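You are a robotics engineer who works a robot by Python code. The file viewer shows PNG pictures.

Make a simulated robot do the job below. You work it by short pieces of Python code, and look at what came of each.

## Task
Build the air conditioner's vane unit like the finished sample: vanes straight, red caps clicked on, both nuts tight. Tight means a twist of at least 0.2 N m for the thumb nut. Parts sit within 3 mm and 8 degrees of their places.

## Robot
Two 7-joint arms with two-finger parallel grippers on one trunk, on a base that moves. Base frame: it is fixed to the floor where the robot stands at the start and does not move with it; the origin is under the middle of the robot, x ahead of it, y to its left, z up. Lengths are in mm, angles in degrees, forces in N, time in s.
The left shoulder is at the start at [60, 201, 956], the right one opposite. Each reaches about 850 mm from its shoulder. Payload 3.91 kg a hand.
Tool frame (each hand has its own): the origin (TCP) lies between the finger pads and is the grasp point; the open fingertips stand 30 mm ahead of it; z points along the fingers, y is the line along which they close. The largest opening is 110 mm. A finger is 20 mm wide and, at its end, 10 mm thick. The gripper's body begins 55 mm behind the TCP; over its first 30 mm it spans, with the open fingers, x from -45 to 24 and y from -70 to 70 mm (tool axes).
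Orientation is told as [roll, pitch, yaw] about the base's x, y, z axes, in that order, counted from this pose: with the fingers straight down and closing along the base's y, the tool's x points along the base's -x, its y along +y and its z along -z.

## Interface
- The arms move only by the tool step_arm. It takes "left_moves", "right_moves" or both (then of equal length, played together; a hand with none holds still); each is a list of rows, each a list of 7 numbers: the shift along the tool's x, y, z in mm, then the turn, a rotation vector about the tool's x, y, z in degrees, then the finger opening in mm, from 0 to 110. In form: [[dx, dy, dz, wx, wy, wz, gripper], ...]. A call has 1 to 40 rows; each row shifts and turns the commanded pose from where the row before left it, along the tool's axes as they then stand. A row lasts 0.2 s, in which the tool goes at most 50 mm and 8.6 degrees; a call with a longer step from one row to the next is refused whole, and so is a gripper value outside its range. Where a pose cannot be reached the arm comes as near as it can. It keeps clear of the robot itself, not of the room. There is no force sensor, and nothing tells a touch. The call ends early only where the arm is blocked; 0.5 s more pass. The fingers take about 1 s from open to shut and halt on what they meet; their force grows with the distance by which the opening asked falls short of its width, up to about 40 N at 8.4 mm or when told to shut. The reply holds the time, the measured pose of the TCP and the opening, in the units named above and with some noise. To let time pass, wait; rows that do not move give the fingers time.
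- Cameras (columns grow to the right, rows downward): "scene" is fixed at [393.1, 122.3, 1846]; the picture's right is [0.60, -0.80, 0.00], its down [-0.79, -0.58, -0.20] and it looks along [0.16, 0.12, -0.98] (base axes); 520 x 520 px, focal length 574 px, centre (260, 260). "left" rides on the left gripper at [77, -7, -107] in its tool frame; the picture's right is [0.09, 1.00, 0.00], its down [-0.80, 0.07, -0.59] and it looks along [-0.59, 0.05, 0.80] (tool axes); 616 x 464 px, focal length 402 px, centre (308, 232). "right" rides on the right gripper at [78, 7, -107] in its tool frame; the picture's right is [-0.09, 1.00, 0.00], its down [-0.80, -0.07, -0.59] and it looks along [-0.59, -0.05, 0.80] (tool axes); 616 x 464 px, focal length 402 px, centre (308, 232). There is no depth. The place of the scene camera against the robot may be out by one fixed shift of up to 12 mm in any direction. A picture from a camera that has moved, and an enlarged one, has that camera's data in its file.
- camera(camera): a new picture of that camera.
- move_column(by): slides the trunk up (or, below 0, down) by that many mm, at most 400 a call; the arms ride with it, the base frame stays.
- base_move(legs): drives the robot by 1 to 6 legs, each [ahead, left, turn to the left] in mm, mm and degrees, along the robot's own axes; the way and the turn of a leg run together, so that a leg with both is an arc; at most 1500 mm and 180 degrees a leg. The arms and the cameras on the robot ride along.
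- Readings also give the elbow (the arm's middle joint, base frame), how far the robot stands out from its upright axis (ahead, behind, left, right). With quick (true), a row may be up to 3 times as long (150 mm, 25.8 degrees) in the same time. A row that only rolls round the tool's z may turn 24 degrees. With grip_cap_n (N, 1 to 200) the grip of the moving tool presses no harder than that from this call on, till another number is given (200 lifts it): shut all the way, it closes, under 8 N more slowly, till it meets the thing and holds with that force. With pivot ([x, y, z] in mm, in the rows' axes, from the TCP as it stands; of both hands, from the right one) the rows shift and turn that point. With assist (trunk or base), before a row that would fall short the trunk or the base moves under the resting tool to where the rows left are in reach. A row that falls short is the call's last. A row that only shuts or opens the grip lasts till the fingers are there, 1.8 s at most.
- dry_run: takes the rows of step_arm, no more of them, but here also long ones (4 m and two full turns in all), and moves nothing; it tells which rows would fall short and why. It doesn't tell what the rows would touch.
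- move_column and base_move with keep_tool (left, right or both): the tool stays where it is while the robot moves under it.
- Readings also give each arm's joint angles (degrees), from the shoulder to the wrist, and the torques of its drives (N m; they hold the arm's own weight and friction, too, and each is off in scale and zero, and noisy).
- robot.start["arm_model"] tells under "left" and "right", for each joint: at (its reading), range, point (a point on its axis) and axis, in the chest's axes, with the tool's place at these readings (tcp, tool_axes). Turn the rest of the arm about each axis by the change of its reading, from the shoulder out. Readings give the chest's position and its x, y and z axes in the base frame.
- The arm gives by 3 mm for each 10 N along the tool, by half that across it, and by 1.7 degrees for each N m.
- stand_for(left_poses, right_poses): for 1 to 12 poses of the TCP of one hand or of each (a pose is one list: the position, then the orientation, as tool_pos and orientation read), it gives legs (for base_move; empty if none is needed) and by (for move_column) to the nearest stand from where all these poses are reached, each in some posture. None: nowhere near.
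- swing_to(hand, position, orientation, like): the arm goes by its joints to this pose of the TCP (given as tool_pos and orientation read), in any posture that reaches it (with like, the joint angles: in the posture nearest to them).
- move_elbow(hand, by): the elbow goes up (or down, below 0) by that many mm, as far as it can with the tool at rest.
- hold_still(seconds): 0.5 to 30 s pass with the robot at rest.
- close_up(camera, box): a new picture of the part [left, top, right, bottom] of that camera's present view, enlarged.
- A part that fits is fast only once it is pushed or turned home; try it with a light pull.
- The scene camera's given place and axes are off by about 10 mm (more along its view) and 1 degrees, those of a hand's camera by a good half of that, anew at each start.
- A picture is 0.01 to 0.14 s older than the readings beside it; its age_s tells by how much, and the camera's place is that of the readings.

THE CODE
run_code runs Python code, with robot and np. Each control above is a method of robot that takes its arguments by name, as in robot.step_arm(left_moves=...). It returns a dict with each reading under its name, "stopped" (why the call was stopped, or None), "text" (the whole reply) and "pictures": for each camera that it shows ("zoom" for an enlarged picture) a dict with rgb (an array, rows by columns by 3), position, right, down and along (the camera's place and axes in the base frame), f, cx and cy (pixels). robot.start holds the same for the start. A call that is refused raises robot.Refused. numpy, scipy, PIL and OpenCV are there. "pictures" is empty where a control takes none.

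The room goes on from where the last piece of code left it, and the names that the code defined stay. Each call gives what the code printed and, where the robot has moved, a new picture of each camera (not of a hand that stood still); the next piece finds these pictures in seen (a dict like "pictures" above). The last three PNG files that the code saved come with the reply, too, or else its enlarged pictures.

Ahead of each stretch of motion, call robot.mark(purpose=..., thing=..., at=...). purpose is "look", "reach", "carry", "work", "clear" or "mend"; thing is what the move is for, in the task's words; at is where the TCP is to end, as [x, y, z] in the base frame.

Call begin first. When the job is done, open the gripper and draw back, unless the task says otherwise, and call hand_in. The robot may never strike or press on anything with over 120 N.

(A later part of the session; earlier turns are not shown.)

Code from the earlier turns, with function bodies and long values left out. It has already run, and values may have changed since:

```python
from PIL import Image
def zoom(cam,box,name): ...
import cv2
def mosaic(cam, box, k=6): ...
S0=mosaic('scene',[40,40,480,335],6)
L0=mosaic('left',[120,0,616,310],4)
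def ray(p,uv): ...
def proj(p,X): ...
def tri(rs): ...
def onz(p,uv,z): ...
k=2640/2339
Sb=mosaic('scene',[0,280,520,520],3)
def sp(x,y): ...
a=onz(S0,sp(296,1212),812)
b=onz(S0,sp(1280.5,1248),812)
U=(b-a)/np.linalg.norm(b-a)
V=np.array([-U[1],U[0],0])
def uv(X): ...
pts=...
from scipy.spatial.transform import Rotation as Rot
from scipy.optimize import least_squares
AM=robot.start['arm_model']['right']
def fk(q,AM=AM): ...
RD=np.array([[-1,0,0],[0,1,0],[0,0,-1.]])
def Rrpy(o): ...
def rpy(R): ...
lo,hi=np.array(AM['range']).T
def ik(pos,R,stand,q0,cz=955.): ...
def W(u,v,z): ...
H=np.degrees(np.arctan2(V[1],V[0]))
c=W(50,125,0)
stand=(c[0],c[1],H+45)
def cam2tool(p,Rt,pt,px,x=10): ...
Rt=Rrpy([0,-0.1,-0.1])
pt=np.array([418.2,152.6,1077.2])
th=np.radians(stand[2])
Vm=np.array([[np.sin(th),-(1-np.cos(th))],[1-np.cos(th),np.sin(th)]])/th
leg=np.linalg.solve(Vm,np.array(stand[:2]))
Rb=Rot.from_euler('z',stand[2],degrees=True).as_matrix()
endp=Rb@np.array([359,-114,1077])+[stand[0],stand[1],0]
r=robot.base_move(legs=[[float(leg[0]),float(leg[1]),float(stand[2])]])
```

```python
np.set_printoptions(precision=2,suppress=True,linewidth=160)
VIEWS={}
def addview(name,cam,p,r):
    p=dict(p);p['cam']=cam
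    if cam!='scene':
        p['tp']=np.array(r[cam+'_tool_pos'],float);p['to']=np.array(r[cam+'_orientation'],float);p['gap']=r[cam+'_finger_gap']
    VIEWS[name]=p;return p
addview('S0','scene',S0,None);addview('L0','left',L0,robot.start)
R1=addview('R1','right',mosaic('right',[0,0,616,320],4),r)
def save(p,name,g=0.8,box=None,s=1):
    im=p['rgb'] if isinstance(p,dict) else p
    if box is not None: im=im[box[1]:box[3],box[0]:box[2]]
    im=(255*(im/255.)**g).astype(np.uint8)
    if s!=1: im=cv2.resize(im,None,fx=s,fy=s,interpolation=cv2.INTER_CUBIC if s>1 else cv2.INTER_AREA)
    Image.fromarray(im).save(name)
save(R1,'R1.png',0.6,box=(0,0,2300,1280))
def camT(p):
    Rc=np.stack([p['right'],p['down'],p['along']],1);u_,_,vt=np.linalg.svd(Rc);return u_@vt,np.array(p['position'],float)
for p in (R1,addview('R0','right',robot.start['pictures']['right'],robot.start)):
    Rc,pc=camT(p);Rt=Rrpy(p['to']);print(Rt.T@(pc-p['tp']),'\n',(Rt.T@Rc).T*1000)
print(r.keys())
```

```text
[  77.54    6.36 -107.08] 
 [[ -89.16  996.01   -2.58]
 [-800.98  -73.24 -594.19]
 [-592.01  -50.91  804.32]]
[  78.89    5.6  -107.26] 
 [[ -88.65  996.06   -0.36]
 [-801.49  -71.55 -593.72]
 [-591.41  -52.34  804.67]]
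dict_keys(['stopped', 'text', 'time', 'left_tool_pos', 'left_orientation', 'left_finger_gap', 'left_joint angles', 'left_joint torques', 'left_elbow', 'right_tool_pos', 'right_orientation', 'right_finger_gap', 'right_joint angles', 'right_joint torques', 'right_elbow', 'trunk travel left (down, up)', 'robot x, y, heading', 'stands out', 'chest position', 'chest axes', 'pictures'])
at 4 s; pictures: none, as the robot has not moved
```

View /workdir/runs/start0/R1.png

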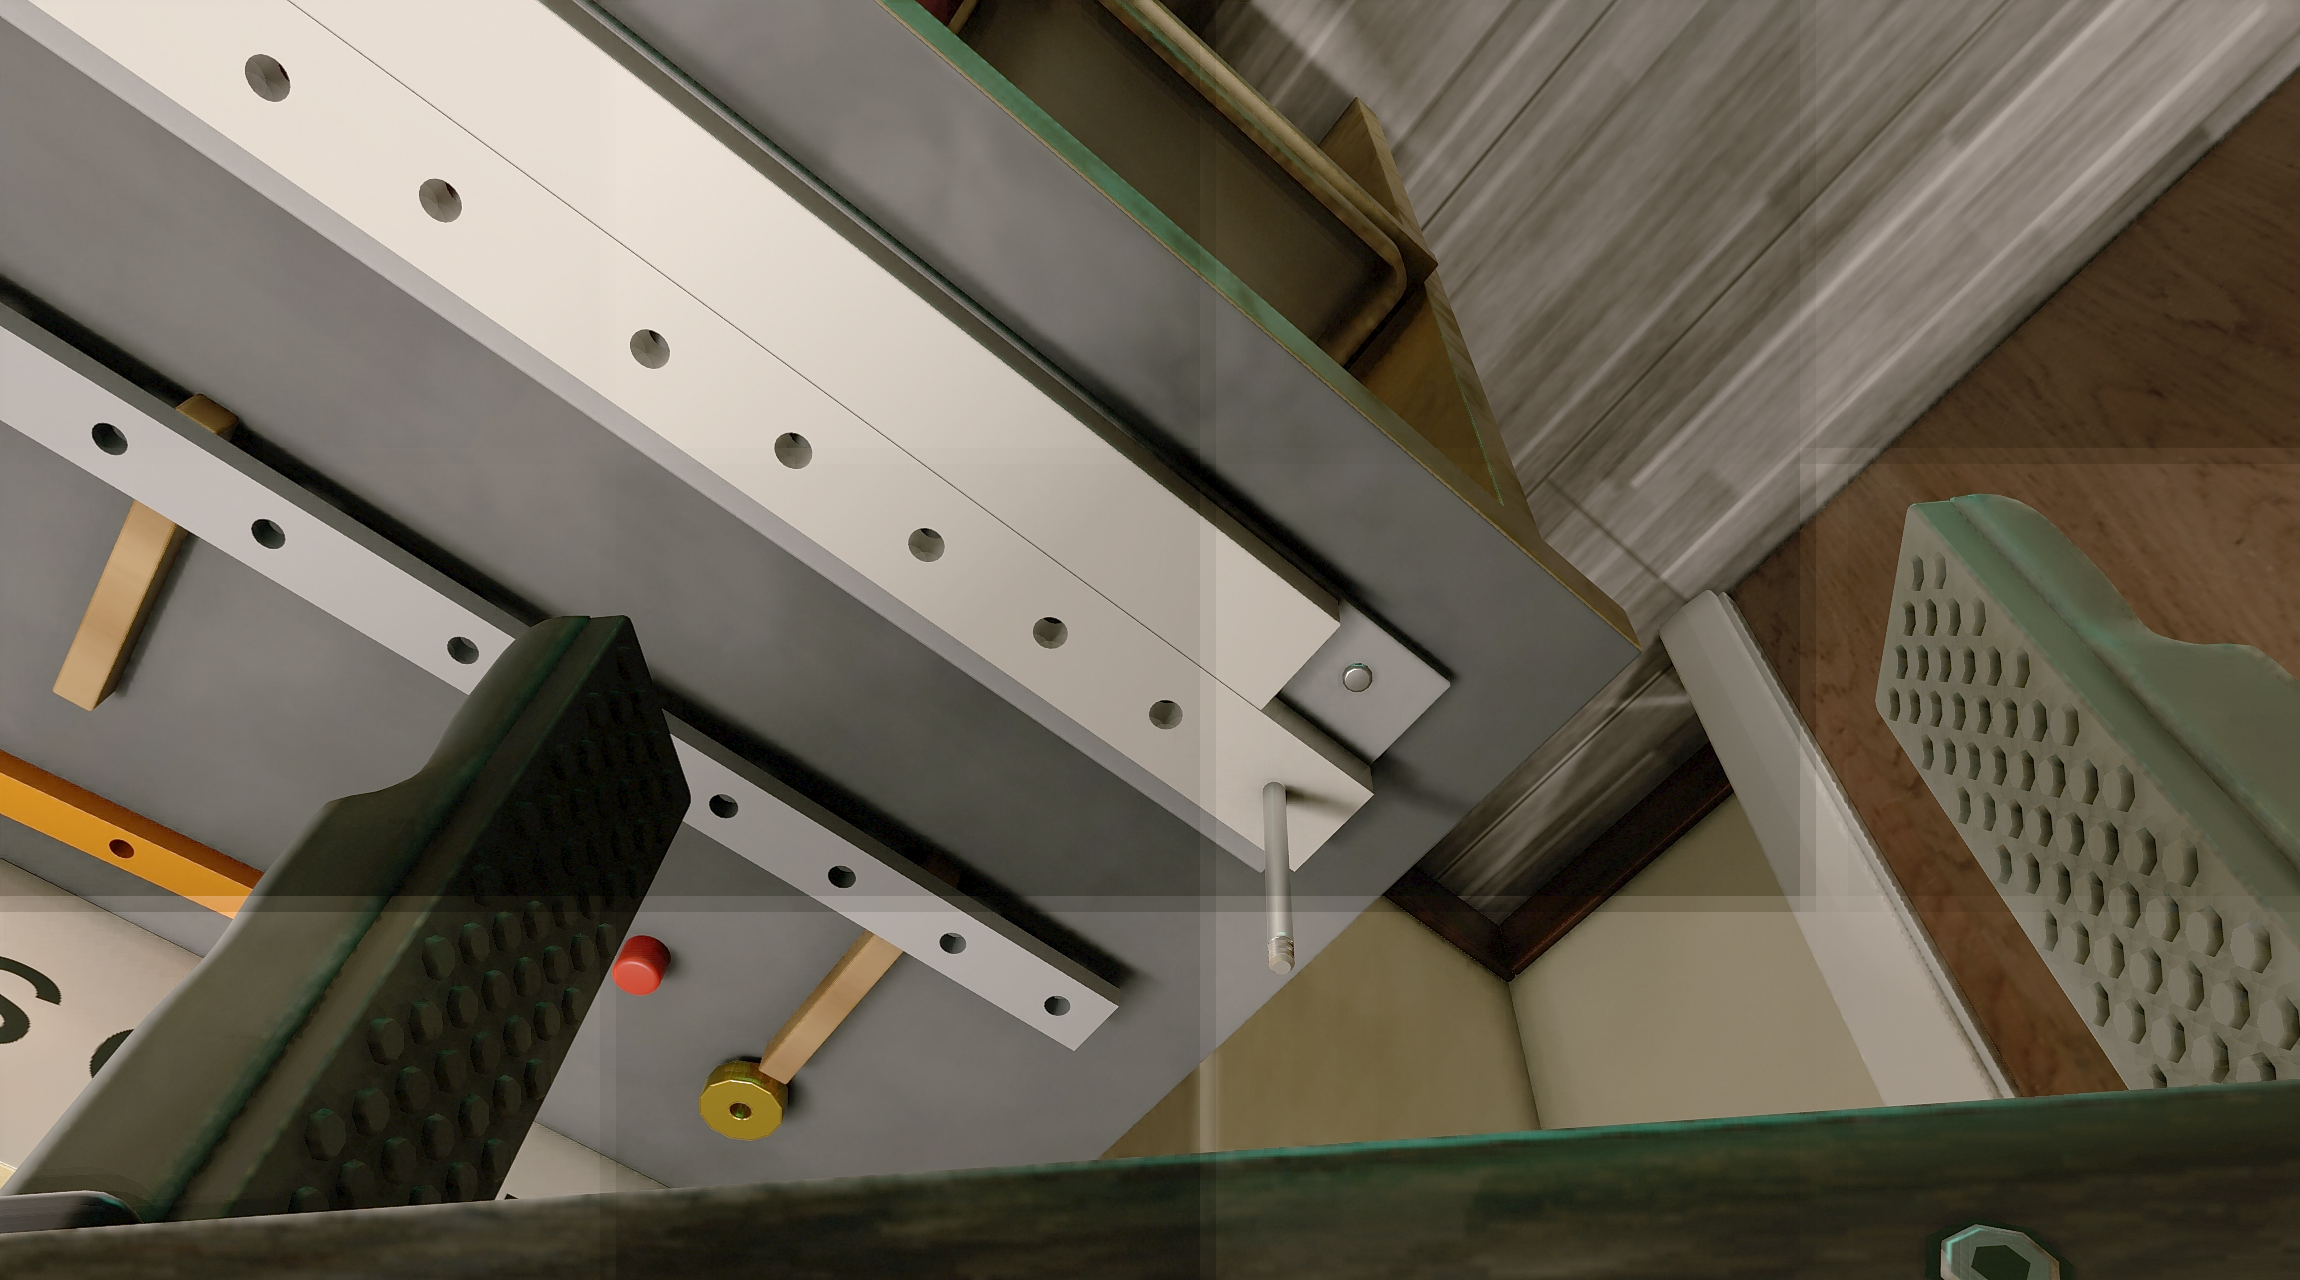

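```python
from scipy.ndimage import map_coordinates, gaussian_filter
# ---------- nominal mount (camera in tool) ----------
c5,s5=np.cos(np.radians(5.09)),np.sin(np.radians(5.09))
MR=np.array([[-0.0887,0.9960,0],[-0.8015,-0.0714,-0.5937],[-0.5914,-0.0526,0.8047]]).T
u_,_,vt=np.linalg.svd(MR);MR=u_@vt; MP=np.array([77.8,6.9,-107.1])
def toolof(p):
    Rc,pc=camT(p);Rt=Rc@MR.T;return Rt,pc-Rt@MP
CAL={'scene':np.zeros(6),'left':np.zeros(6),'right':np.zeros(6)}
def corr(p,cal=None,dv=None):
    cal=CAL if cal is None else cal
    Rc,pc=camT(p);c=cal[p['cam']]
    pc=pc+Rc@c[:3];Rc=Rc@Rot.from_rotvec(np.radians(c[3:])).as_matrix()
    if dv is not None:
        pc=pc+dv[:3];Rc=Rot.from_rotvec(np.radians(dv[3:])).as_matrix()@Rc
    q=dict(p);q.update(position=pc,right=Rc[:,0],down=Rc[:,1],along=Rc[:,2]);return q
def samp(im,px):
    return np.stack([map_coordinates(im[...,c],[px[...,1]-.5,px[...,0]-.5],order=1,mode='nearest') for c in range(im.shape[2])],-1)
def circ(p,px,z,rad,dr=1.5,it=3,ang=(0,360),sign=0):
    # p: corrected view; fits a level circle's rim near pixel px; returns pixel of centre, radius, rms, centre
    X=onz(p,px,z); a=np.radians(np.linspace(ang[0],ang[1],72,endpoint=False)); D=np.outer(np.cos(a),U)+np.outer(np.sin(a),V)
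    x0,y0=int(px[0]),int(px[1]);m=int(p['f']*(rad+dr+4)/np.linalg.norm(X-p['position'])*2.2)+10
    xa,ya=max(x0-m,0),max(y0-m,0)
    im=gaussian_filter(p['rgb'][ya:y0+m,xa:x0+m].astype(np.float32),(0.8,0.8,0))
    for i in range(it):
        rr=np.arange(rad-dr,rad+dr,0.04)
        P=X+D[:,None,:]*rr[None,:,None]
        v=samp(im,proj(p,P)-[xa,ya]); g=np.gradient(gaussian_filter(v,(0,2,0)),axis=1)
        g=np.linalg.norm(g,axis=2) if sign==0 else sign*g.sum(2)
        j=g.argmax(1);Q=P[np.arange(len(a)),j][:,:2]
        s=least_squares(lambda t:np.linalg.norm(Q-t[:2],axis=1)-t[2],[X[0],X[1],rad],loss='cauchy',f_scale=0.08)
        X=np.array([s.x[0],s.x[1],z]);rad=s.x[2];dr=max(dr*0.6,0.6)
    return proj(p,X),rad,np.median(np.abs(s.fun)),X
OBS=[]   # (view,point,pixel,sigma in px of the full picture)
def addc(v,n,px,z,rad,**kw):
    q,rr,e,X=circ(corr(VIEWS[v]),px,z,rad,**kw); OBS.append((v,n,q,0.15)); print(v,n,q-px,round(rr,2),round(e,2))
hs=[(296,1212),(401,1216),(506,1220),(611,1224),(716.5,1227.5),(857,1232.5),(963,1236.5),(1069,1240.5),(1174.5,1244.5),(1280.5,1248)]
for i,q in enumerate(hs): addc('S0','h%d'%(i+1),sp(*q),812,4.3,sign=1)
rs=[(222,939),(325.5,942),(429,945),(532,949),(635.5,952),(739,955.5),(877,960),(981,963),(1085,967),(1189,970),(1293,973.5),(1397.5,977)]
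for i,q in enumerate(rs): addc('S0','r%d'%(i+1),sp(*q),808,3.8,sign=1)
for n,q in dict(h10=(910,768),h9=(1034,709),h8=(1164,647),h7=(1301,582),h6=(1446,513),h5=(1651,416),h4=(1815,338)).items(): addc('L0',n,np.array(q),812,4.3,sign=1)
for n,q in dict(r12=(939,1057),r11=(1048,1012),r10=(1162,964),r7=(1535,808),r6=(1719,732),r5=(1865,671)).items(): addc('L0',n,np.array(q),808,3.8,sign=1)
for n,q in dict(h1=(1165,714),h2=(1050,632),h3=(926,545),h4=(793,450),h5=(650,348),h6=(440,200),h7=(267,77)).items(): addc('R1',n,np.array(q),812,4.3,sign=1)
for n,q in dict(r1=(1057,1005),r2=(952,943),r3=(842,877),r4=(723,806),r6=(462,650),r7=(268,534),r8=(110,438)).items(): addc('R1',n,np.array(q),808,3.8,sign=1)
```

```text
S0 h1 [0.17 0.65] 4.25 0.04
S0 h2 [0.25 0.44] 4.27 0.04
S0 h3 [0.23 0.26] 4.27 0.04
S0 h4 [0.58 0.03] 4.27 0.03
S0 h5 [0.36 0.41] 4.29 0.04
S0 h6 [0.63 0.52] 4.28 0.04
S0 h7 [0.13 0.35] 4.3 0.04
S0 h8 [-0.04  0.16] 4.29 0.04
S0 h9 [ 0.28 -0.06] 4.29 0.04
S0 h10 [0.37 0.34] 4.31 0.04
S0 r1 [0.83 0.49] 3.76 0.04
S0 r2 [0.4  0.81] 3.77 0.04
S0 r3 [0.07 1.07] 3.76 0.04
S0 r4 [0.33 0.33] 3.76 0.04
S0 r5 [0.34 0.63] 3.76 0.04
S0 r6 [0.22 0.38] 3.76 0.04
S0 r7 [0.58 0.3 ] 3.76 0.04
S0 r8 [0.29 0.66] 3.76 0.04
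S0 r9 [ 0.27 -0.12] 3.77 0.03
S0 r10 [0.13 0.12] 3.78 0.04
S0 r11 [ 0.42 -0.05] 3.76 0.04
S0 r12 [-0.   -0.19] 3.76 0.03
L0 h10 [0.13 0.53] 4.12 0.04
L0 h9 [-0.01  0.79] 4.14 0.04
L0 h8 [0.27 0.93] 4.15 0.03
L0 h7 [0.37 0.86] 4.14 0.04
L0 h6 [-0.19  1.25] 4.16 0.0
L0 h5 [0.09 0.81] 4.17 0.0
L0 h4 [0.42 0.78] 4.16 0.03
L0 r12 [0.86 0.53] 3.54 0.04
L0 r11 [0.57 0.15] 3.56 0.04
L0 r10 [0.15 0.86] 3.59 0.04
L0 r7 [0.64 1.2 ] 3.61 0.04
L0 r6 [0.52 0.58] 3.63 0.04
L0 r5 [0.61 0.68] 3.64 0.04
R1 h1 [0.86 0.79] 4.39 0.04
R1 h2 [0.28 0.97] 4.4 0.04
R1 h3 [0.45 0.18] 4.41 0.01
R1 h4 [0.4  0.94] 4.4 0.03
R1 h5 [-0.06  1.21] 4.42 0.04
R1 h6 [0.42 0.74] 4.42 0.04
R1 h7 [0.64 1.29] 4.42 0.0
R1 r1 [0.3  0.88] 3.9 0.04
R1 r2 [0.92 0.41] 3.89 0.04
R1 r3 [-0.11 -0.01] 3.9 0.04
R1 r4 [0.7  0.29] 3.92 0.04
R1 r6 [1.11 0.5 ] 3.93 0.04
R1 r7 [0.42 0.07] 3.93 0.03
R1 r8 [-0.31  1.13] 3.93 0.04
at 4 s; pictures: none, as the robot has not moved
```

```python
from scipy.sparse import lil_matrix
def addp(v,n,px,s=0.4): OBS.append((v,n,np.array(px,float)+0.5,s))
for n,q in dict(st2t=(1401,1212),st1t=(116,1166),bolt2=(1382,1356),bolt1=(193,1312),pc2=(1442,1398),pc1=(132,1351),cap2=(1140,846),cap1=(526,750),nut1=(393,674),nut2=(1690,447),tA1=(1635,1213),cA1=(1615,1351),cA2=(1759,1356),cA3=(1901,1362),cA4=(2043,1367),cB1=(1619,1046),
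  la1=(803,630),la2=(903,627),la3=(1004,624),la4=(1104.5,621.5),la5=(1205,618),tabFL=(25,1456),rackA=(1536,1200),rackB=(1541,904),bc1=(125,1252),bc2=(1448,1301)).items(): addp('S0',n,sp(*q)-.5)
for n,q in dict(st2t=(799,996),bolt2=(731,706),pc2=(640,695),cap2=(1267,1027),tA1=(549,1092),cA1=(487,886),cA2=(344,964),cA3=(214,1029),cA4=(93,1081),cB1=(687,1133),rackA=(672,939),rackB=(838,1163),la1=(1729,1034),la4=(1395,1170),bc2=(697,814)).items(): addp('L0',n,q)
for n,q in dict(st1t=(1281,967),bolt1=(1357,678),pc1=(1450,683),cap1=(637,973),nut1=(741,1110),la2=(121,848),tabFL=(1641,650),bc1=(1373,794)).items(): addp('R1',n,q)
FING=[('R1',(1,-1),(627.5,616.5)),('R1',(-1,-1),(691,801)),('R1',(1,1),(1911,504)),('R1',(-1,1),(1876,709))]
GROUPS={'h':lambda n:n[0]=='h' and n[1:].isdigit(),'r':lambda n:n[0]=='r' and n[1:].isdigit(),'la':lambda n:n[:2]=='la','lb':lambda n:n[:2]=='lb','stt':lambda n:n in('st1t','st2t'),'bolt':lambda n:n[:4]=='bolt','pc':lambda n:n[:2]=='pc','cap':lambda n:n[:3]=='cap','nut':lambda n:n[:3]=='nut','t':lambda n:n[:2] in('tA','tB'),'rack':lambda n:n[:4]=='rack'}
PT={};DV={}
def BA(verbose=True,sv=(0.3,0.05)):
    global CAL,DV,FW
    names=sorted({o[1] for o in OBS}); vs=sorted({o[0] for o in OBS}); 
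    for n in names:
        if n not in PT:
            os_=[o for o in OBS if o[1]==n]
            PT[n]=tri([ray(corr(VIEWS[o[0]]),o[2]) for o in os_])[0] if len({o[0] for o in os_})>1 else onz(corr(VIEWS[os_[0][0]]),os_[0][2],810)
    cams=['scene','left','right'];hv=[v for v in vs if VIEWS[v]['cam']!='scene']
    ni={n:i for i,n in enumerate(names)}
    gs={g:[ni[n] for n in names if f(n)] for g,f in GROUPS.items()}
    byv={v:[o for o in OBS if o[0]==v] for v in vs}
    arr={v:(np.array([ni[o[1]] for o in byv[v]]),np.array([o[2] for o in byv[v]]),np.array([o[3] for o in byv[v]])*VIEWS[v]['f']/(573.6 if VIEWS[v]['cam']=='scene' else 402.1)) for v in vs}
    lite={v:{a:b for a,b in VIEWS[v].items() if a!='rgb'} for v in VIEWS}
    x0=np.r_[np.concatenate([CAL[c] for c in cams]),10.,30.,np.concatenate([DV.get(v,np.zeros(6)) for v in hv]),np.concatenate([PT[n] for n in names])]
    def unpack(x):
        cal={c:x[6*i:6*i+6] for i,c in enumerate(cams)};dv={v:x[20+6*i:26+6*i] for i,v in enumerate(hv)}
        return cal,x[18:20],dv,x[20+6*len(hv):].reshape(-1,3)
    def f(x,det=False):
        cal,fw,dv,P=unpack(x);res=[];D={}
        for v in vs:
            idx,px,s=arr[v];e=(proj(corr(lite[v],cal,dv.get(v)),P[idx])-px)/s[:,None];res.append(e.ravel());D[v]=e
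        for v,(sx,sy),px in FING:
            Rt,pt=toolof(lite[v]);res.append((proj(corr(lite[v],cal),pt+Rt@[sx*fw[0],sy*lite[v]['gap']/2,fw[1]])-px)/(0.6*lite[v]['f']/402.1))
        D['fing']=np.array(res[len(vs):])
        res.append([(fw[0]-10)/0.7,(fw[1]-30)/0.5])
        res.append(cal['scene']/[10,10,15,1,1,1]);res.append(cal['left']/[4,4,4,.5,.5,.5]);res.append(cal['right']/[4,4,4,.5,.5,.5])
        for v in hv: res.append(dv[v]/np.repeat(sv,3))
        for g,ii in gs.items():
            if len(ii)>1: res.append((P[ii,2]-P[ii,2].mean())/0.05)
        res.append((P[:,2]-830)/200)
        return D if det else np.concatenate(res)
    s=least_squares(f,x0,loss='soft_l1',f_scale=2.,x_scale='jac',max_nfev=30)
    cal,FW,dv,P=unpack(s.x);CAL={c:v.copy() for c,v in cal.items()};DV={c:v.copy() for c,v in dv.items()}
    for n,p in zip(names,P):PT[n]=p.copy()
    D=f(s.x,True)
    cov=np.linalg.inv(s.jac.T@s.jac);sd=np.sqrt(np.diag(cov))
    if verbose:
        for i,c in enumerate(cams):print(c,CAL[c],'+-',sd[6*i:6*i+6])
        print('finger',FW,D['fing'].ravel())
        for v in vs:
            e=np.linalg.norm(D[v],axis=1);print(v,'rms',round(float(np.sqrt((e**2).mean())),2),DV.get(v),[(o[1],round(float(a),1)) for o,a in zip(byv[v],e) if a>2.5])
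BA()
for n in sorted(PT): print(n,uv(PT[n]))
```

```text
scene [-0.72  0.34 -9.53 -0.02 -0.06 -0.17] +- [ 6.53  6.64 12.46  0.4   0.37  0.28]
left [-3.91 -0.53 -2.87  0.01 -0.23 -0.11] +- [3.06 2.65 3.28 0.3  0.28 0.26]
right [-0.81  1.53  7.88 -0.11 -0.07  0.39] +- [1.83 2.25 3.32 0.27 0.3  0.25]
finger [10.75 36.98] [  7.71   1.88   8.61   5.36 -30.2    3.76 -27.36   5.37]
L0 rms 2.93 [-0.59 -0.99  0.36 -0.07  0.   -0.04] [('h7', 10.4), ('h6', 7.3), ('r7', 4.2), ('r6', 4.7), ('la4', 2.6)]
R1 rms 1.31 [ 0.79  0.3  -1.42  0.03 -0.04 -0.21] [('h4', 2.7), ('r6', 2.7)]
S0 rms 2.72 None [('h1', 3.4), ('h6', 4.4), ('h7', 5.7), ('r1', 3.2), ('r5', 6.2), ('r6', 3.0), ('r7', 3.2), ('r8', 4.4), ('r10', 2.7), ('pc2', 4.4), ('pc1', 3.9), ('la1', 6.3), ('la4', 4.9), ('tabFL', 3.1), ('bc1', 3.3)]
bc1 [-257.45  561.75  795.57]
bc2 [210.01 560.69 805.04]
bolt1 [-233.89  541.57  785.56]
bolt2 [189.79 544.41 785.57]
cA1 [266.03 542.94 823.14]
cA2 [314.14 542.68 828.14]
cA3 [362.16 543.1  828.16]
cA4 [411.82 543.66 823.18]
cB1 [265.75 649.77 823.51]
cap1 [-129.12  751.37  794.68]
cap2 [ 96.55 723.4  794.68]
h1 [-194.87  575.45  803.72]
h10 [151.62 577.15 803.73]
h2 [-157.49  575.57  803.72]
h3 [-120.14  575.66  803.72]
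h4 [-82.44 575.98 803.72]
h5 [-45.38 576.03 803.73]
h6 [  4.58 575.98 803.74]
h7 [ 41.96 575.98 803.75]
h8 [ 77.54 576.87 803.67]
h9 [114.56 576.97 803.79]
la1 [-29.63 796.1  796.73]
la2 [  5.64 802.06 796.73]
la3 [ 42.58 806.39 796.73]
la4 [ 79.72 804.77 796.73]
la5 [116.28 811.68 796.73]
nut1 [-179.93  777.15  798.92]
nut2 [293.58 885.16 798.93]
pc1 [-258.76  529.15  775.67]
pc2 [213.18 532.77 775.67]
r1 [-230.15  673.08  805.25]
r10 [115.67 674.67 805.24]
r11 [152.61 675.06 805.24]
r12 [189.58 675.45 805.24]
r2 [-192.99  673.32  805.25]
r3 [-155.8   673.57  805.25]
r4 [-118.61  673.79  805.25]
r5 [-80.28 672.71 805.25]
r6 [-43.97 673.75 805.24]
r7 [  5.48 674.21 805.25]
r8 [ 42.89 674.74 805.25]
r9 [ 78.7  675.15 805.25]
rackA [241.17 598.55 798.95]
rackB [241.21 706.46 798.95]
st1t [-231.98  575.24  881.92]
st2t [187.78 576.96 881.92]
tA1 [265.41 581.85 870.17]
tabFL [-290.5   488.06  779.86]
at 4 s; pictures: none, as the robot has not moved
```

```python
def BA(verbose=True,sv=(0.3,0.05),iters=8):
    global CAL,DV,FW
    names=sorted({o[1] for o in OBS}); vs=sorted({o[0] for o in OBS}); 
    for n in names:
        if n not in PT:
            os_=[o for o in OBS if o[1]==n]
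            PT[n]=tri([ray(corr(VIEWS[o[0]]),o[2]) for o in os_])[0] if len({o[0] for o in os_})>1 else onz(corr(VIEWS[os_[0][0]]),os_[0][2],810)
    cams=['scene','left','right'];hv=[v for v in vs if VIEWS[v]['cam']!='scene']
    ni={n:i for i,n in enumerate(names)}
    gs={g:[ni[n] for n in names if f(n)] for g,f in GROUPS.items()}
    byv={v:[o for o in OBS if o[0]==v] for v in vs}
    arr={v:(np.array([ni[o[1]] for o in byv[v]]),np.array([o[2] for o in byv[v]]),np.array([o[3] for o in byv[v]])*VIEWS[v]['f']/(573.6 if VIEWS[v]['cam']=='scene' else 402.1)) for v in vs}
    lite={v:{a:b for a,b in VIEWS[v].items() if a!='rgb'} for v in VIEWS}
    x=np.r_[np.concatenate([CAL[c] for c in cams]),10.,30.,np.concatenate([DV.get(v,np.zeros(6)) for v in hv]),np.concatenate([PT[n] for n in names])]
    def unpack(x):
        cal={c:x[6*i:6*i+6] for i,c in enumerate(cams)};dv={v:x[20+6*i:26+6*i] for i,v in enumerate(hv)}
        return cal,x[18:20],dv,x[20+6*len(hv):].reshape(-1,3)
    nob=2*len(OBS)
    def f(x,det=False):
        cal,fw,dv,P=unpack(x);res=[];D={}
        for v in vs:
            idx,px,s=arr[v];e=(proj(corr(lite[v],cal,dv.get(v)),P[idx])-px)/s[:,None];res.append(e.ravel());D[v]=e
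        for v,(sx,sy),px in FING:
            Rt,pt=toolof(lite[v]);res.append((proj(corr(lite[v],cal),pt+Rt@[sx*fw[0],sy*lite[v]['gap']/2,fw[1]])-px)/(0.6*lite[v]['f']/402.1))
        D['fing']=np.array(res[len(vs):])
        res.append([(fw[0]-10)/0.7,(fw[1]-30)/0.5])
        res.append(cal['scene']/[10,10,20,1,1,1]);res.append(cal['left']/[5,5,12,.6,.6,.6]);res.append(cal['right']/[5,5,12,.6,.6,.6])
        for v in hv: res.append(dv[v]/np.repeat(sv,3))
        for g,ii in gs.items():
            if len(ii)>1: res.append((P[ii,2]-P[ii,2].mean())/0.05)
        res.append((P[:,2]-830)/200)
        return D if det else np.concatenate(res)
    for it in range(iters):
        r0=f(x);J=np.stack([(f(x+1e-4*e)-r0)/1e-4 for e in np.eye(len(x))],1)
        w=np.ones(len(r0))
        if it>=2: w[:nob]=1/np.sqrt(1+(r0[:nob]/2.5)**2)
        dx=np.linalg.lstsq(J*w[:,None],-r0*w,rcond=None)[0];x=x+dx
        if it>=3 and abs(dx).max()<0.02:break
    cal,FW,dv,P=unpack(x);CAL={c:v.copy() for c,v in cal.items()};DV={c:v.copy() for c,v in dv.items()}
    for n,p in zip(names,P):PT[n]=p.copy()
    D=f(x,True)
    sd=np.sqrt(np.diag(np.linalg.inv(J.T@J)))
    if verbose:
        for i,c in enumerate(cams):print(c,CAL[c],'+-',sd[6*i:6*i+6])
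        print('finger',FW,D['fing'].ravel())
        for v in vs:
            e=np.linalg.norm(D[v],axis=1);print(v,'rms',round(float(np.sqrt((e**2).mean())),2),DV.get(v),[(o[1],round(float(a),1)) for o,a in zip(byv[v],e) if a>2.5])
BA()
for n in sorted(PT): print(n,uv(PT[n]))
```

```text
scene [-1.44 -3.31  5.55 -0.05 -0.47 -0.41] +- [ 6.09  5.99 13.61  0.35  0.33  0.16]
left [-0.43  0.64 -5.63 -0.23  0.29 -0.11] +- [3.09 1.71 1.23 0.28 0.21 0.2 ]
right [-2.58  3.98 13.06 -0.45 -0.11  0.14] +- [0.81 0.72 0.5  0.26 0.27 0.11]
finger [ 9.68 30.01] [-0.24 -0.38  0.28  0.51 -0.19  0.34  0.17 -0.43]
L0 rms 0.19 [-0. -0.  0.  0. -0.  0.] []
R1 rms 0.16 [-0. -0. -0.  0.  0. -0.] []
S0 rms 0.28 None []
bc1 [-251.9   558.97  815.79]
bc2 [199.89 562.16 817.05]
bolt1 [-230.68  540.95  802.93]
bolt2 [179.11 544.33 802.93]
cA1 [254.59 544.83 834.84]
cA2 [301.38 544.66 839.84]
cA3 [347.93 545.11 840.02]
cA4 [396.24 546.02 834.94]
cB1 [253.73 649.12 835.91]
cap1 [-132.42  747.04  806.84]
cap2 [ 88.08 721.74 806.84]
h1 [-194.53  575.02  816.68]
h10 [142.68 577.7  816.68]
h2 [-158.42  575.32  816.68]
h3 [-122.32  575.6   816.68]
h4 [-86.23 575.9  816.68]
h5 [-50.1  576.18 816.68]
h6 [ -1.93 576.57 816.68]
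h7 [ 34.19 576.86 816.68]
h8 [ 70.36 577.13 816.68]
h9 [106.52 577.42 816.68]
la1 [-37.38 797.63 804.87]
la2 [ -1.26 800.32 804.87]
la3 [ 34.7  803.09 804.87]
la4 [ 70.85 805.59 804.87]
la5 [106.85 808.5  804.87]
nut1 [-182.35  772.9   809.71]
nut2 [279.42 879.62 809.71]
pc1 [-251.79  527.4   799.41]
pc2 [200.15 531.03 799.4 ]
r1 [-230.08  670.44  816.79]
r10 [107.17 674.2  816.79]
r11 [143.35 674.59 816.79]
r12 [179.52 675.   816.79]
r2 [-193.98  670.83  816.79]
r3 [-157.84  671.24  816.79]
r4 [-121.71  671.64  816.79]
r5 [-85.59 672.03 816.79]
r6 [-49.47 672.45 816.79]
r7 [ -1.28 672.98 816.79]
r8 [ 34.85 673.39 816.79]
r9 [ 71.01 673.78 816.79]
rackA [229.86 599.06 811.93]
rackB [229.45 704.73 811.93]
st1t [-230.46  574.41  892.08]
st2t [178.65 577.76 892.08]
tA1 [254.28 582.83 880.53]
tabFL [-286.22  489.88  794.  ]
at 4 s; pictures: none, as the robot has not moved
```

```python
def reframe():
    global U,V,H
    d=PT['h10']-PT['h1'];d[2]=0;U=d/np.linalg.norm(d);V=np.array([-U[1],U[0],0]);H=np.degrees(np.arctan2(V[1],V[0]));print('H',H)
reframe()
def cv_(n): return corr(VIEWS[n],None,DV.get(n))
save(L0,'a.png',0.9,box=(280,780,700,1160),s=3)
x0,y0=1720,1270
save(S0,'b.png',0.8,box=(x0,y0,x0+500,y0+330),s=3)
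save(S0,'c.png',0.7,box=(1130,100,1730,520),s=2.5)
```

```text
H 34.871273300892994
at 4 s; pictures: a.png, b.png, c.png
```

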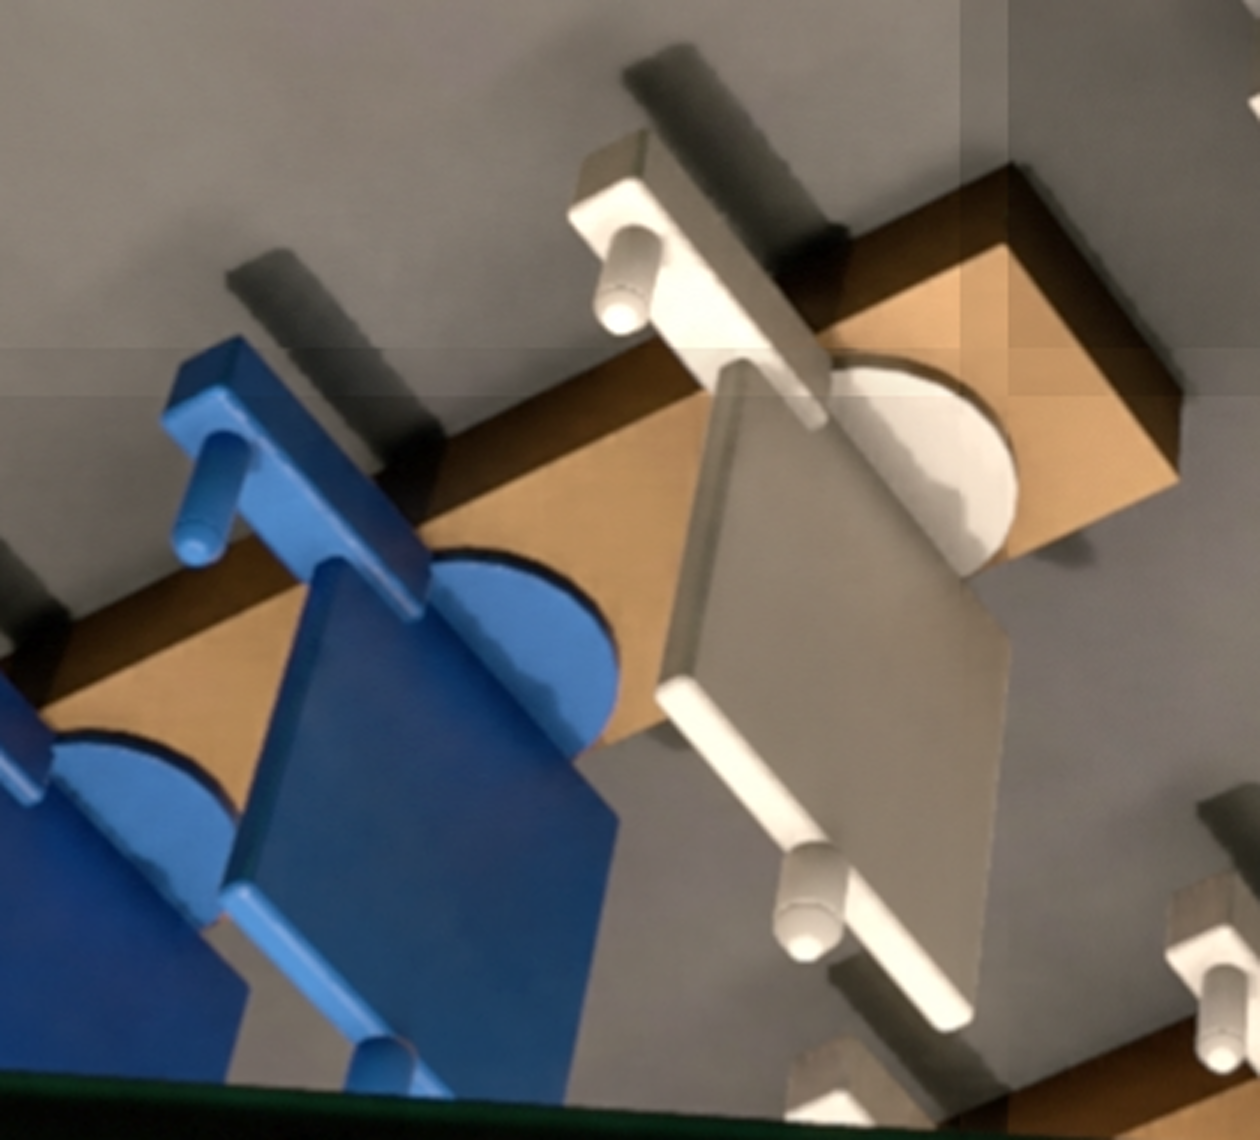

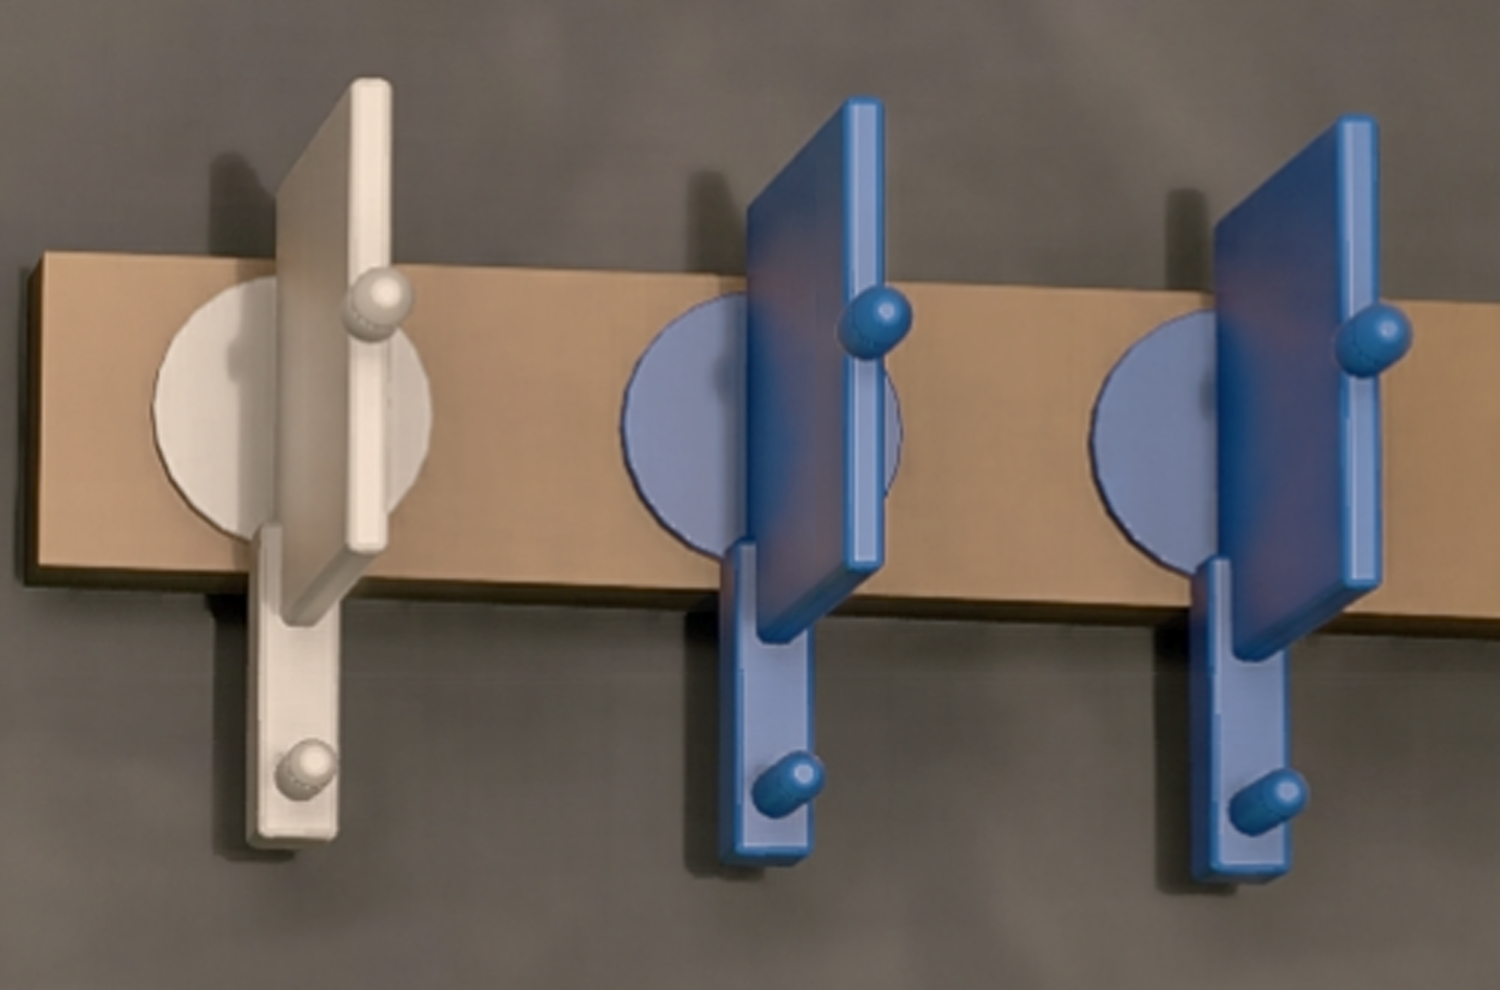

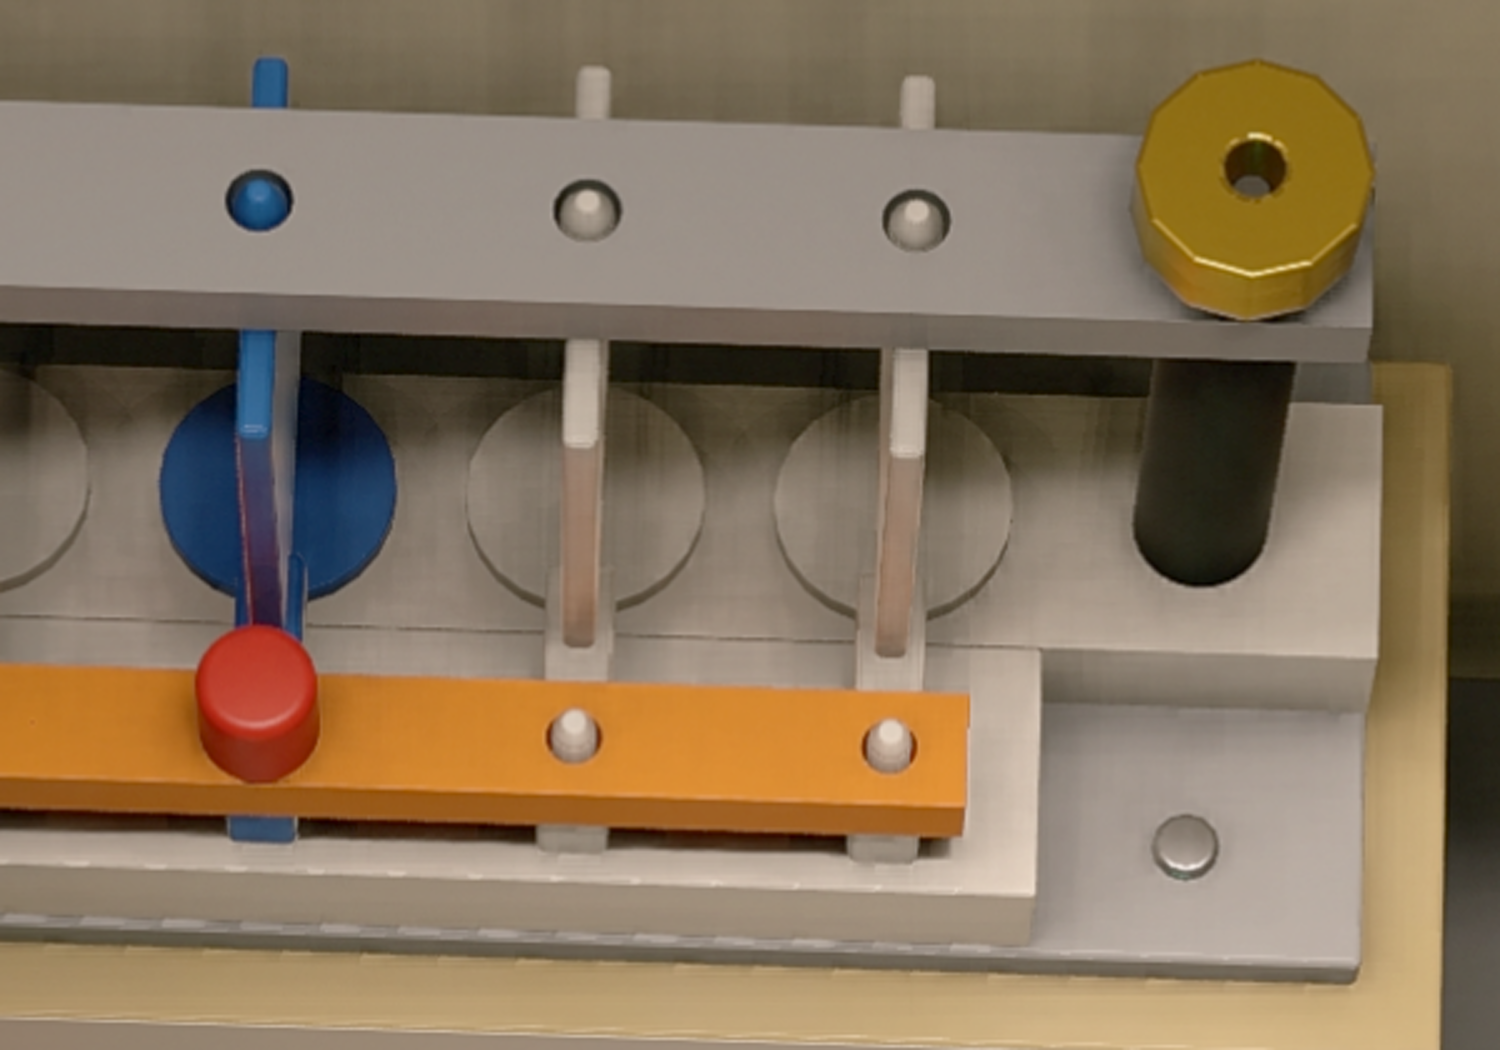

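```python
S=cv_('S0');L=cv_('L0')
la=lambda x,y:np.array([280+x/3,780+y/3]); sb=lambda x,y:np.array([1720+x/3,1270+y/3]); sc=lambda x,y:np.array([1130+x/2.5,100+y/2.5])
for n,a,b in [('tip',(384,291),(806,945)),('blade near',(367,549),(671,686)),('blade far',(372,81),(957,1023)),('crank tip',(314,760),(622,315)),('crank end L',(257,839),(634,180)),('crank end R',(337,839),(568,216)),('arm root',(260,525),(824,426))]:
    X,e=tri([ray(S,sb(*a)),ray(L,la(*b))]);print(n,uv(X),np.round(e,2))
print('thick',uv(onz(S,sb(351,200),871))-uv(onz(S,sb(392,200),871)),'pin',uv(onz(S,sb(343,305),874))-uv(onz(S,sb(408,305),874)),'crankpin',uv(onz(S,sb(277,772),828))-uv(onz(S,sb(333,772),828)))
q,rr,e,X=circ(S,sb(292,411),814,14,ang=(100,250));print('disk',uv(X),rr,e)
q,rr,e,X=circ(L,la(870,480),814,14,ang=(100,250));print('disk',uv(X),rr,e)
# sample: heights by known sizes
def zfor(p,a,b,d): 
    zs=np.arange(790,1050,0.1);return zs[np.argmin([abs(np.linalg.norm(onz(p,a,z)-onz(p,b,z))-d) for z in zs])]
Lh=np.linalg.norm(PT['h10']-PT['h1']);print(Lh,np.linalg.norm(PT['r12']-PT['r1']))
for n,a,b,d in [('rail',(244,132.5),(1325.5,166.5),Lh),('link',(278.5,321),(1316,353),Lh),('nut',(114,107),(1445.5,147),409.5),('bolt',(200,349),(1421,388),409.8),('cap',(493,314),(1092,332),Lh-144.4),('basecorner',(131,279),(1489,321),451.8)]:
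    z=zfor(S,sp(*a),sp(*b),d);print(n,uv(onz(S,sp(*a),z)),uv(onz(S,sp(*b),z)))
for z in (875,880,885):print('ped',uv(onz(S,sp(1510,463),z)),uv(onz(S,sp(1485,567),794)))
```

```text
tip [259.57 581.5  880.46] [0.16 0.16]
blade near [259.63 558.69 869.3 ] [0.03 0.03]
blade far [259.79 604.2  869.26] [0.08 0.08]
crank tip [259.78 543.55 832.61] [0.08 0.08]
crank end L [255.55 537.   822.31] [0. 0.]
crank end R [263.48 537.47 821.67] [0.12 0.12]
arm root [255.51 568.33 823.2 ] [0.13 0.13]
thick [-3.92 -0.14  0.  ] pin [-6.18 -0.23  0.  ] crankpin [-5.52 -0.2   0.  ]
disk [259.97 581.69 814.  ] 14.006715866759759 0.03514929272112788
disk [260.18 581.85 814.  ] 14.142720153293975 0.03837079168349966
337.22567020275915 409.627888763981
rail [-190.28  889.79  974.9 ] [146.93 889.72 974.9 ]
link [-190.16  851.1   926.  ] [147.05 851.56 926.  ]
nut [-226.46  889.54  988.  ] [183.06 890.03 988.  ]
bolt [-226.54  855.95  894.  ] [183.28 856.08 894.  ]
cap [-118.03  851.15  935.6 ] [ 74.81 851.56 935.6 ]
basecorner [-247.36  874.01  906.8 ] [204.43 874.49 906.8 ]
ped [215.2  839.01 875.  ] [214.48 835.2  794.  ]
ped [214.72 836.73 880.  ] [214.48 835.2  794.  ]
ped [214.24 834.44 885.  ] [214.48 835.2  794.  ]
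at 4 s; pictures: none, as the robot has not moved
```

```python
from scipy.spatial.transform import Slerp
def RY(yaw=0.,tx=0.,ty=0.):
    # fingers down, yaw from the table's normal; optional lean about the tool's x / y
    return Rrpy([0,0,H+yaw])@Rot.from_euler('xy',[tx,ty],degrees=True).as_matrix()
ST={}
def sync(r):
    p=r['pictures'].get('right') if r.get('pictures') else None
    if p is None: p=robot.camera(camera='right')['pictures']['right']
    R,t=toolof(p);ST.update(R=R,p=t,r=r,pic=p);return t,R
def plan(p0,R0,g0,wps,acc=600.):
    # wps: dict(p,R,g,v,b): v speed on the way there, b blend radius at that point
    P=[np.array(p0,float)];Rs=[R0];G=[g0];Vv=[];B=[0]
    for w in wps:
        P.append(np.array(w.get('p',P[-1]),float));Rs.append(w.get('R',Rs[-1]));G.append(w.get('g',G[-1]));Vv.append(w.get('v',240.));B.append(w.get('b',0))
    n=len(wps);Ls=[max(np.linalg.norm(P[i+1]-P[i]),np.degrees(Rot.from_matrix(Rs[i].T@Rs[i+1]).magnitude())*6.0,1e-3) for i in range(n)]
    S=np.r_[0,np.cumsum(Ls)];s=np.linspace(0,S[-1],max(int(S[-1]*5),50))
    lin=lambda x:np.stack([np.interp(x,S,np.array(P)[:,j]) for j in range(3)],-1)
    X=lin(s);vm=np.array(Vv)[np.clip(np.searchsorted(S,s)-1,0,n-1)].astype(float)
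    for i in range(1,n):
        b0,b1=min(B[i],Ls[i-1]*(0.5 if B[i-1]>0 else 1)),min(B[i],Ls[i]*(0.5 if B[i+1]>0 else 1))
        if B[i]>0:
            m=(s>S[i]-b0)&(s<S[i]+b1);t=np.where(s[m]<S[i],0.5*(s[m]-S[i]+b0)/b0,0.5+0.5*(s[m]-S[i])/b1)[:,None]
            X[m]=(1-t)**2*lin(S[i]-b0)+2*t*(1-t)*P[i]+t**2*lin(S[i]+b1)
            vm[m]=np.minimum(vm[m],np.sqrt(acc*1.6*min(b0,b1)))
    ds=s[1]-s[0];dd=np.maximum(np.linalg.norm(np.diff(X,axis=0),axis=1)/ds,1);vm[1:]/=dd
    vm[0]=vm[-1]=4
    for i in range(1,len(s)):vm[i]=min(vm[i],np.sqrt(vm[i-1]**2+2*acc*ds))
    for i in range(len(s)-2,-1,-1):vm[i]=min(vm[i],np.sqrt(vm[i+1]**2+2*acc*0.7*ds))
    T=np.r_[0,np.cumsum(ds/(0.5*(vm[1:]+vm[:-1])))];N=int(np.ceil(T[-1]/0.2));tt=np.linspace(0,T[-1],N+1)[1:]
    ss=np.clip(np.interp(tt,T,s),0,S[-1]);Xs=np.stack([np.interp(ss,s,X[:,j]) for j in range(3)],1)
    Rr=Slerp(S,Rot.from_matrix(np.array(Rs)))(ss).as_matrix();Gs=np.interp(ss,S,G)
    return list(zip(Xs,Rr,Gs))
def torows(p0,R0,seq):
    rows=[];p,R=p0,R0
    for X,Rn,g in seq:
        rows.append([float(x) for x in np.r_[R.T@(X-p),np.degrees(Rot.from_matrix(R.T@Rn).as_rotvec()),np.clip(g,0,110)]]);p,R=X,Rn
    return rows
def report(r,tp=None,tR=None):
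    t,R=sync(r)
    s='t=%.1f uvz=%s rpy=%s gap=%.1f'%(r['time'],uv(t),rpy(R)-[0,0,H],r['right_finger_gap'])
    if tp is not None: s+=' err=%s %s'%(uv(t-tp),uv(np.degrees(Rot.from_matrix(R@tR.T).as_rotvec())))
    print(s,'| read-cam',np.array(r['right_tool_pos'])-t,'STOP %s'%r['stopped'] if r['stopped'] else '')
def go(wps,post=(),pre=(),frm='meas',dry=False,**kw):
    p0,R0=(ST['p'],ST['R']) if frm=='meas' else (ST['cp'],ST['cR'])
    g0=pre[-1] if len(pre) else ST['g']
    seq=[(p0,R0,g) for g in pre]+(plan(p0,R0,g0,wps) if wps else [])
    if not seq: seq=[];last=(p0,R0)
    else: last=seq[-1]
    seq=seq+[(last[0],last[1],g) for g in post]
    rows=torows(p0,R0,seq)
    if dry: print(len(rows),robot.dry_run(right_moves=rows)['text']);return
    r=robot.step_arm(right_moves=rows,**kw)
    ST.update(cp=seq[-1][0],cR=seq[-1][1],g=seq[-1][2]);report(r,seq[-1][0],seq[-1][1])
    if r['stopped']: print(r['text']);raise RuntimeError('stopped')
    return r
def mark(purpose,thing,p): robot.mark(purpose=purpose,thing=thing,at=[float(x) for x in p])
sync(r);ST['g']=110.
w=[dict(p=W(259.8,581.6-14,960),R=RY(),g=16)]
go(w,dry=True)
mark('reach','first white vane',W(259.8,567.6,879))
r=go(w);print(r['text'])
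```

```text
11 every row is in reach
t=7.6 uvz=[260.81 566.18 962.82] rpy=[-0.13  0.14 -0.21] gap=15.7 err=[ 1.01 -1.42  2.82] [-0.15 -0.13 -0.21] | read-cam [-1.43 -0.12 -0.52] 
time: 7.6
left_tool_pos: [58.9, 467.3, 1078.3]
left_orientation: [-0.1, 0.1, 79.4]
left_finger_gap: 110.2
left_joint angles: [-24.4, 14.0, -0.6, 82.9, -18.1, 91.4, 24.6]
left_joint torques: [-2.85, -6.4, 1.61, -5.98, 0.05, 0.03, -0.02]
left_elbow: [-123.7, 214.2, 1276.8]
right_tool_pos: [612.2, 109.6, 962.3]
right_orientation: [-0.2, 0.2, 34.6]
right_finger_gap: 15.7
right_joint angles: [-0.7, -27.3, -37.0, 114.8, -33.3, 77.4, 14.8]
right_joint torques: [1.45, 0.96, 3.0, -4.15, -0.07, 0.15, -0.02]
right_elbow: [412.0, -122.2, 1236.0]
right joints allow a turn about the tool's z of: [180.0, -220.0]
trunk travel left (down, up): [-400.0, 190.0]
robot x, y, heading: [133.6, 26.9, 79.4]
stands out: [468.0, 287.0, 355.0, 516.0]
chest position: [130.8, 29.5, 955.3]
chest axes: [[0.1836, 0.983, -0.0007], [-0.983, 0.1836, 0.0005], [0.0006, 0.0006, 1.0]]
at 8 s; pictures: scene, right
```

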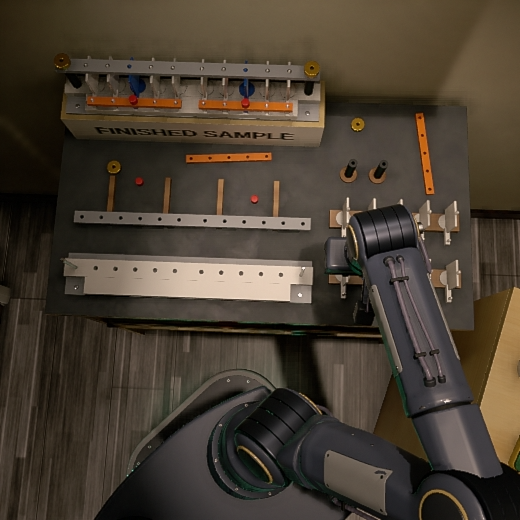

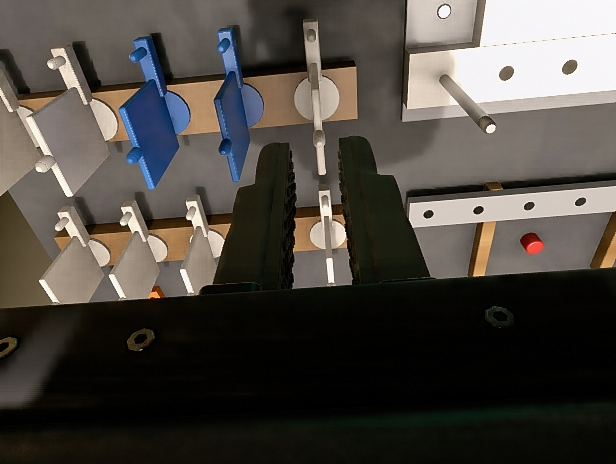

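```python
p=robot.camera(camera='right')['pictures']['right'];R_,t_=toolof(p);print(uv(t_),rpy(R_)-[0,0,H],p['age_s'])
R2=addview('R2','right',mosaic('right',[0,0,616,300],4),r)
R_,t_=toolof(R2);print(uv(t_))
def overlay(p,pts,name,g=0.7,box=None,s=1,lab=True):
    im=(255*(p['rgb']/255.)**g).astype(np.uint8)
    x0,y0=(0,0) if box is None else box[:2]
    if box is not None: im=im[box[1]:box[3],box[0]:box[2]]
    im=np.ascontiguousarray(cv2.resize(im,None,fx=s,fy=s,interpolation=cv2.INTER_CUBIC if s>=1 else cv2.INTER_AREA))
    for n,X in pts.items():
        X=np.asarray(X)
        if X.ndim==2:
            q=((proj(p,X)-[x0,y0])*s-.5)*16;cv2.polylines(im,[q.astype(np.int32)],False,(0,255,0),1,cv2.LINE_AA,4);continue
        if (X-p['position'])@p['along']<10:continue
        q=(proj(p,X)-[x0,y0])*s-.5
        if 0<=q[0]<im.shape[1] and 0<=q[1]<im.shape[0]:
            c=(int(round(q[0])),int(round(q[1])));cv2.drawMarker(im,c,(255,0,255),cv2.MARKER_CROSS,9,1)
            if lab:cv2.putText(im,n,(c[0]+8,c[1]-8),0,0.5,(0,255,0),1,cv2.LINE_AA)
    Image.fromarray(im).save(name)
overlay(corr(R2),PT,'R2.png',box=(0,0,2340,1200))
```

```text
[260.81 566.18 962.82] [-0.13  0.14 -0.21] 0.027
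[260.81 566.18 962.82]
at 8 s; pictures: none, as the robot has not moved
```

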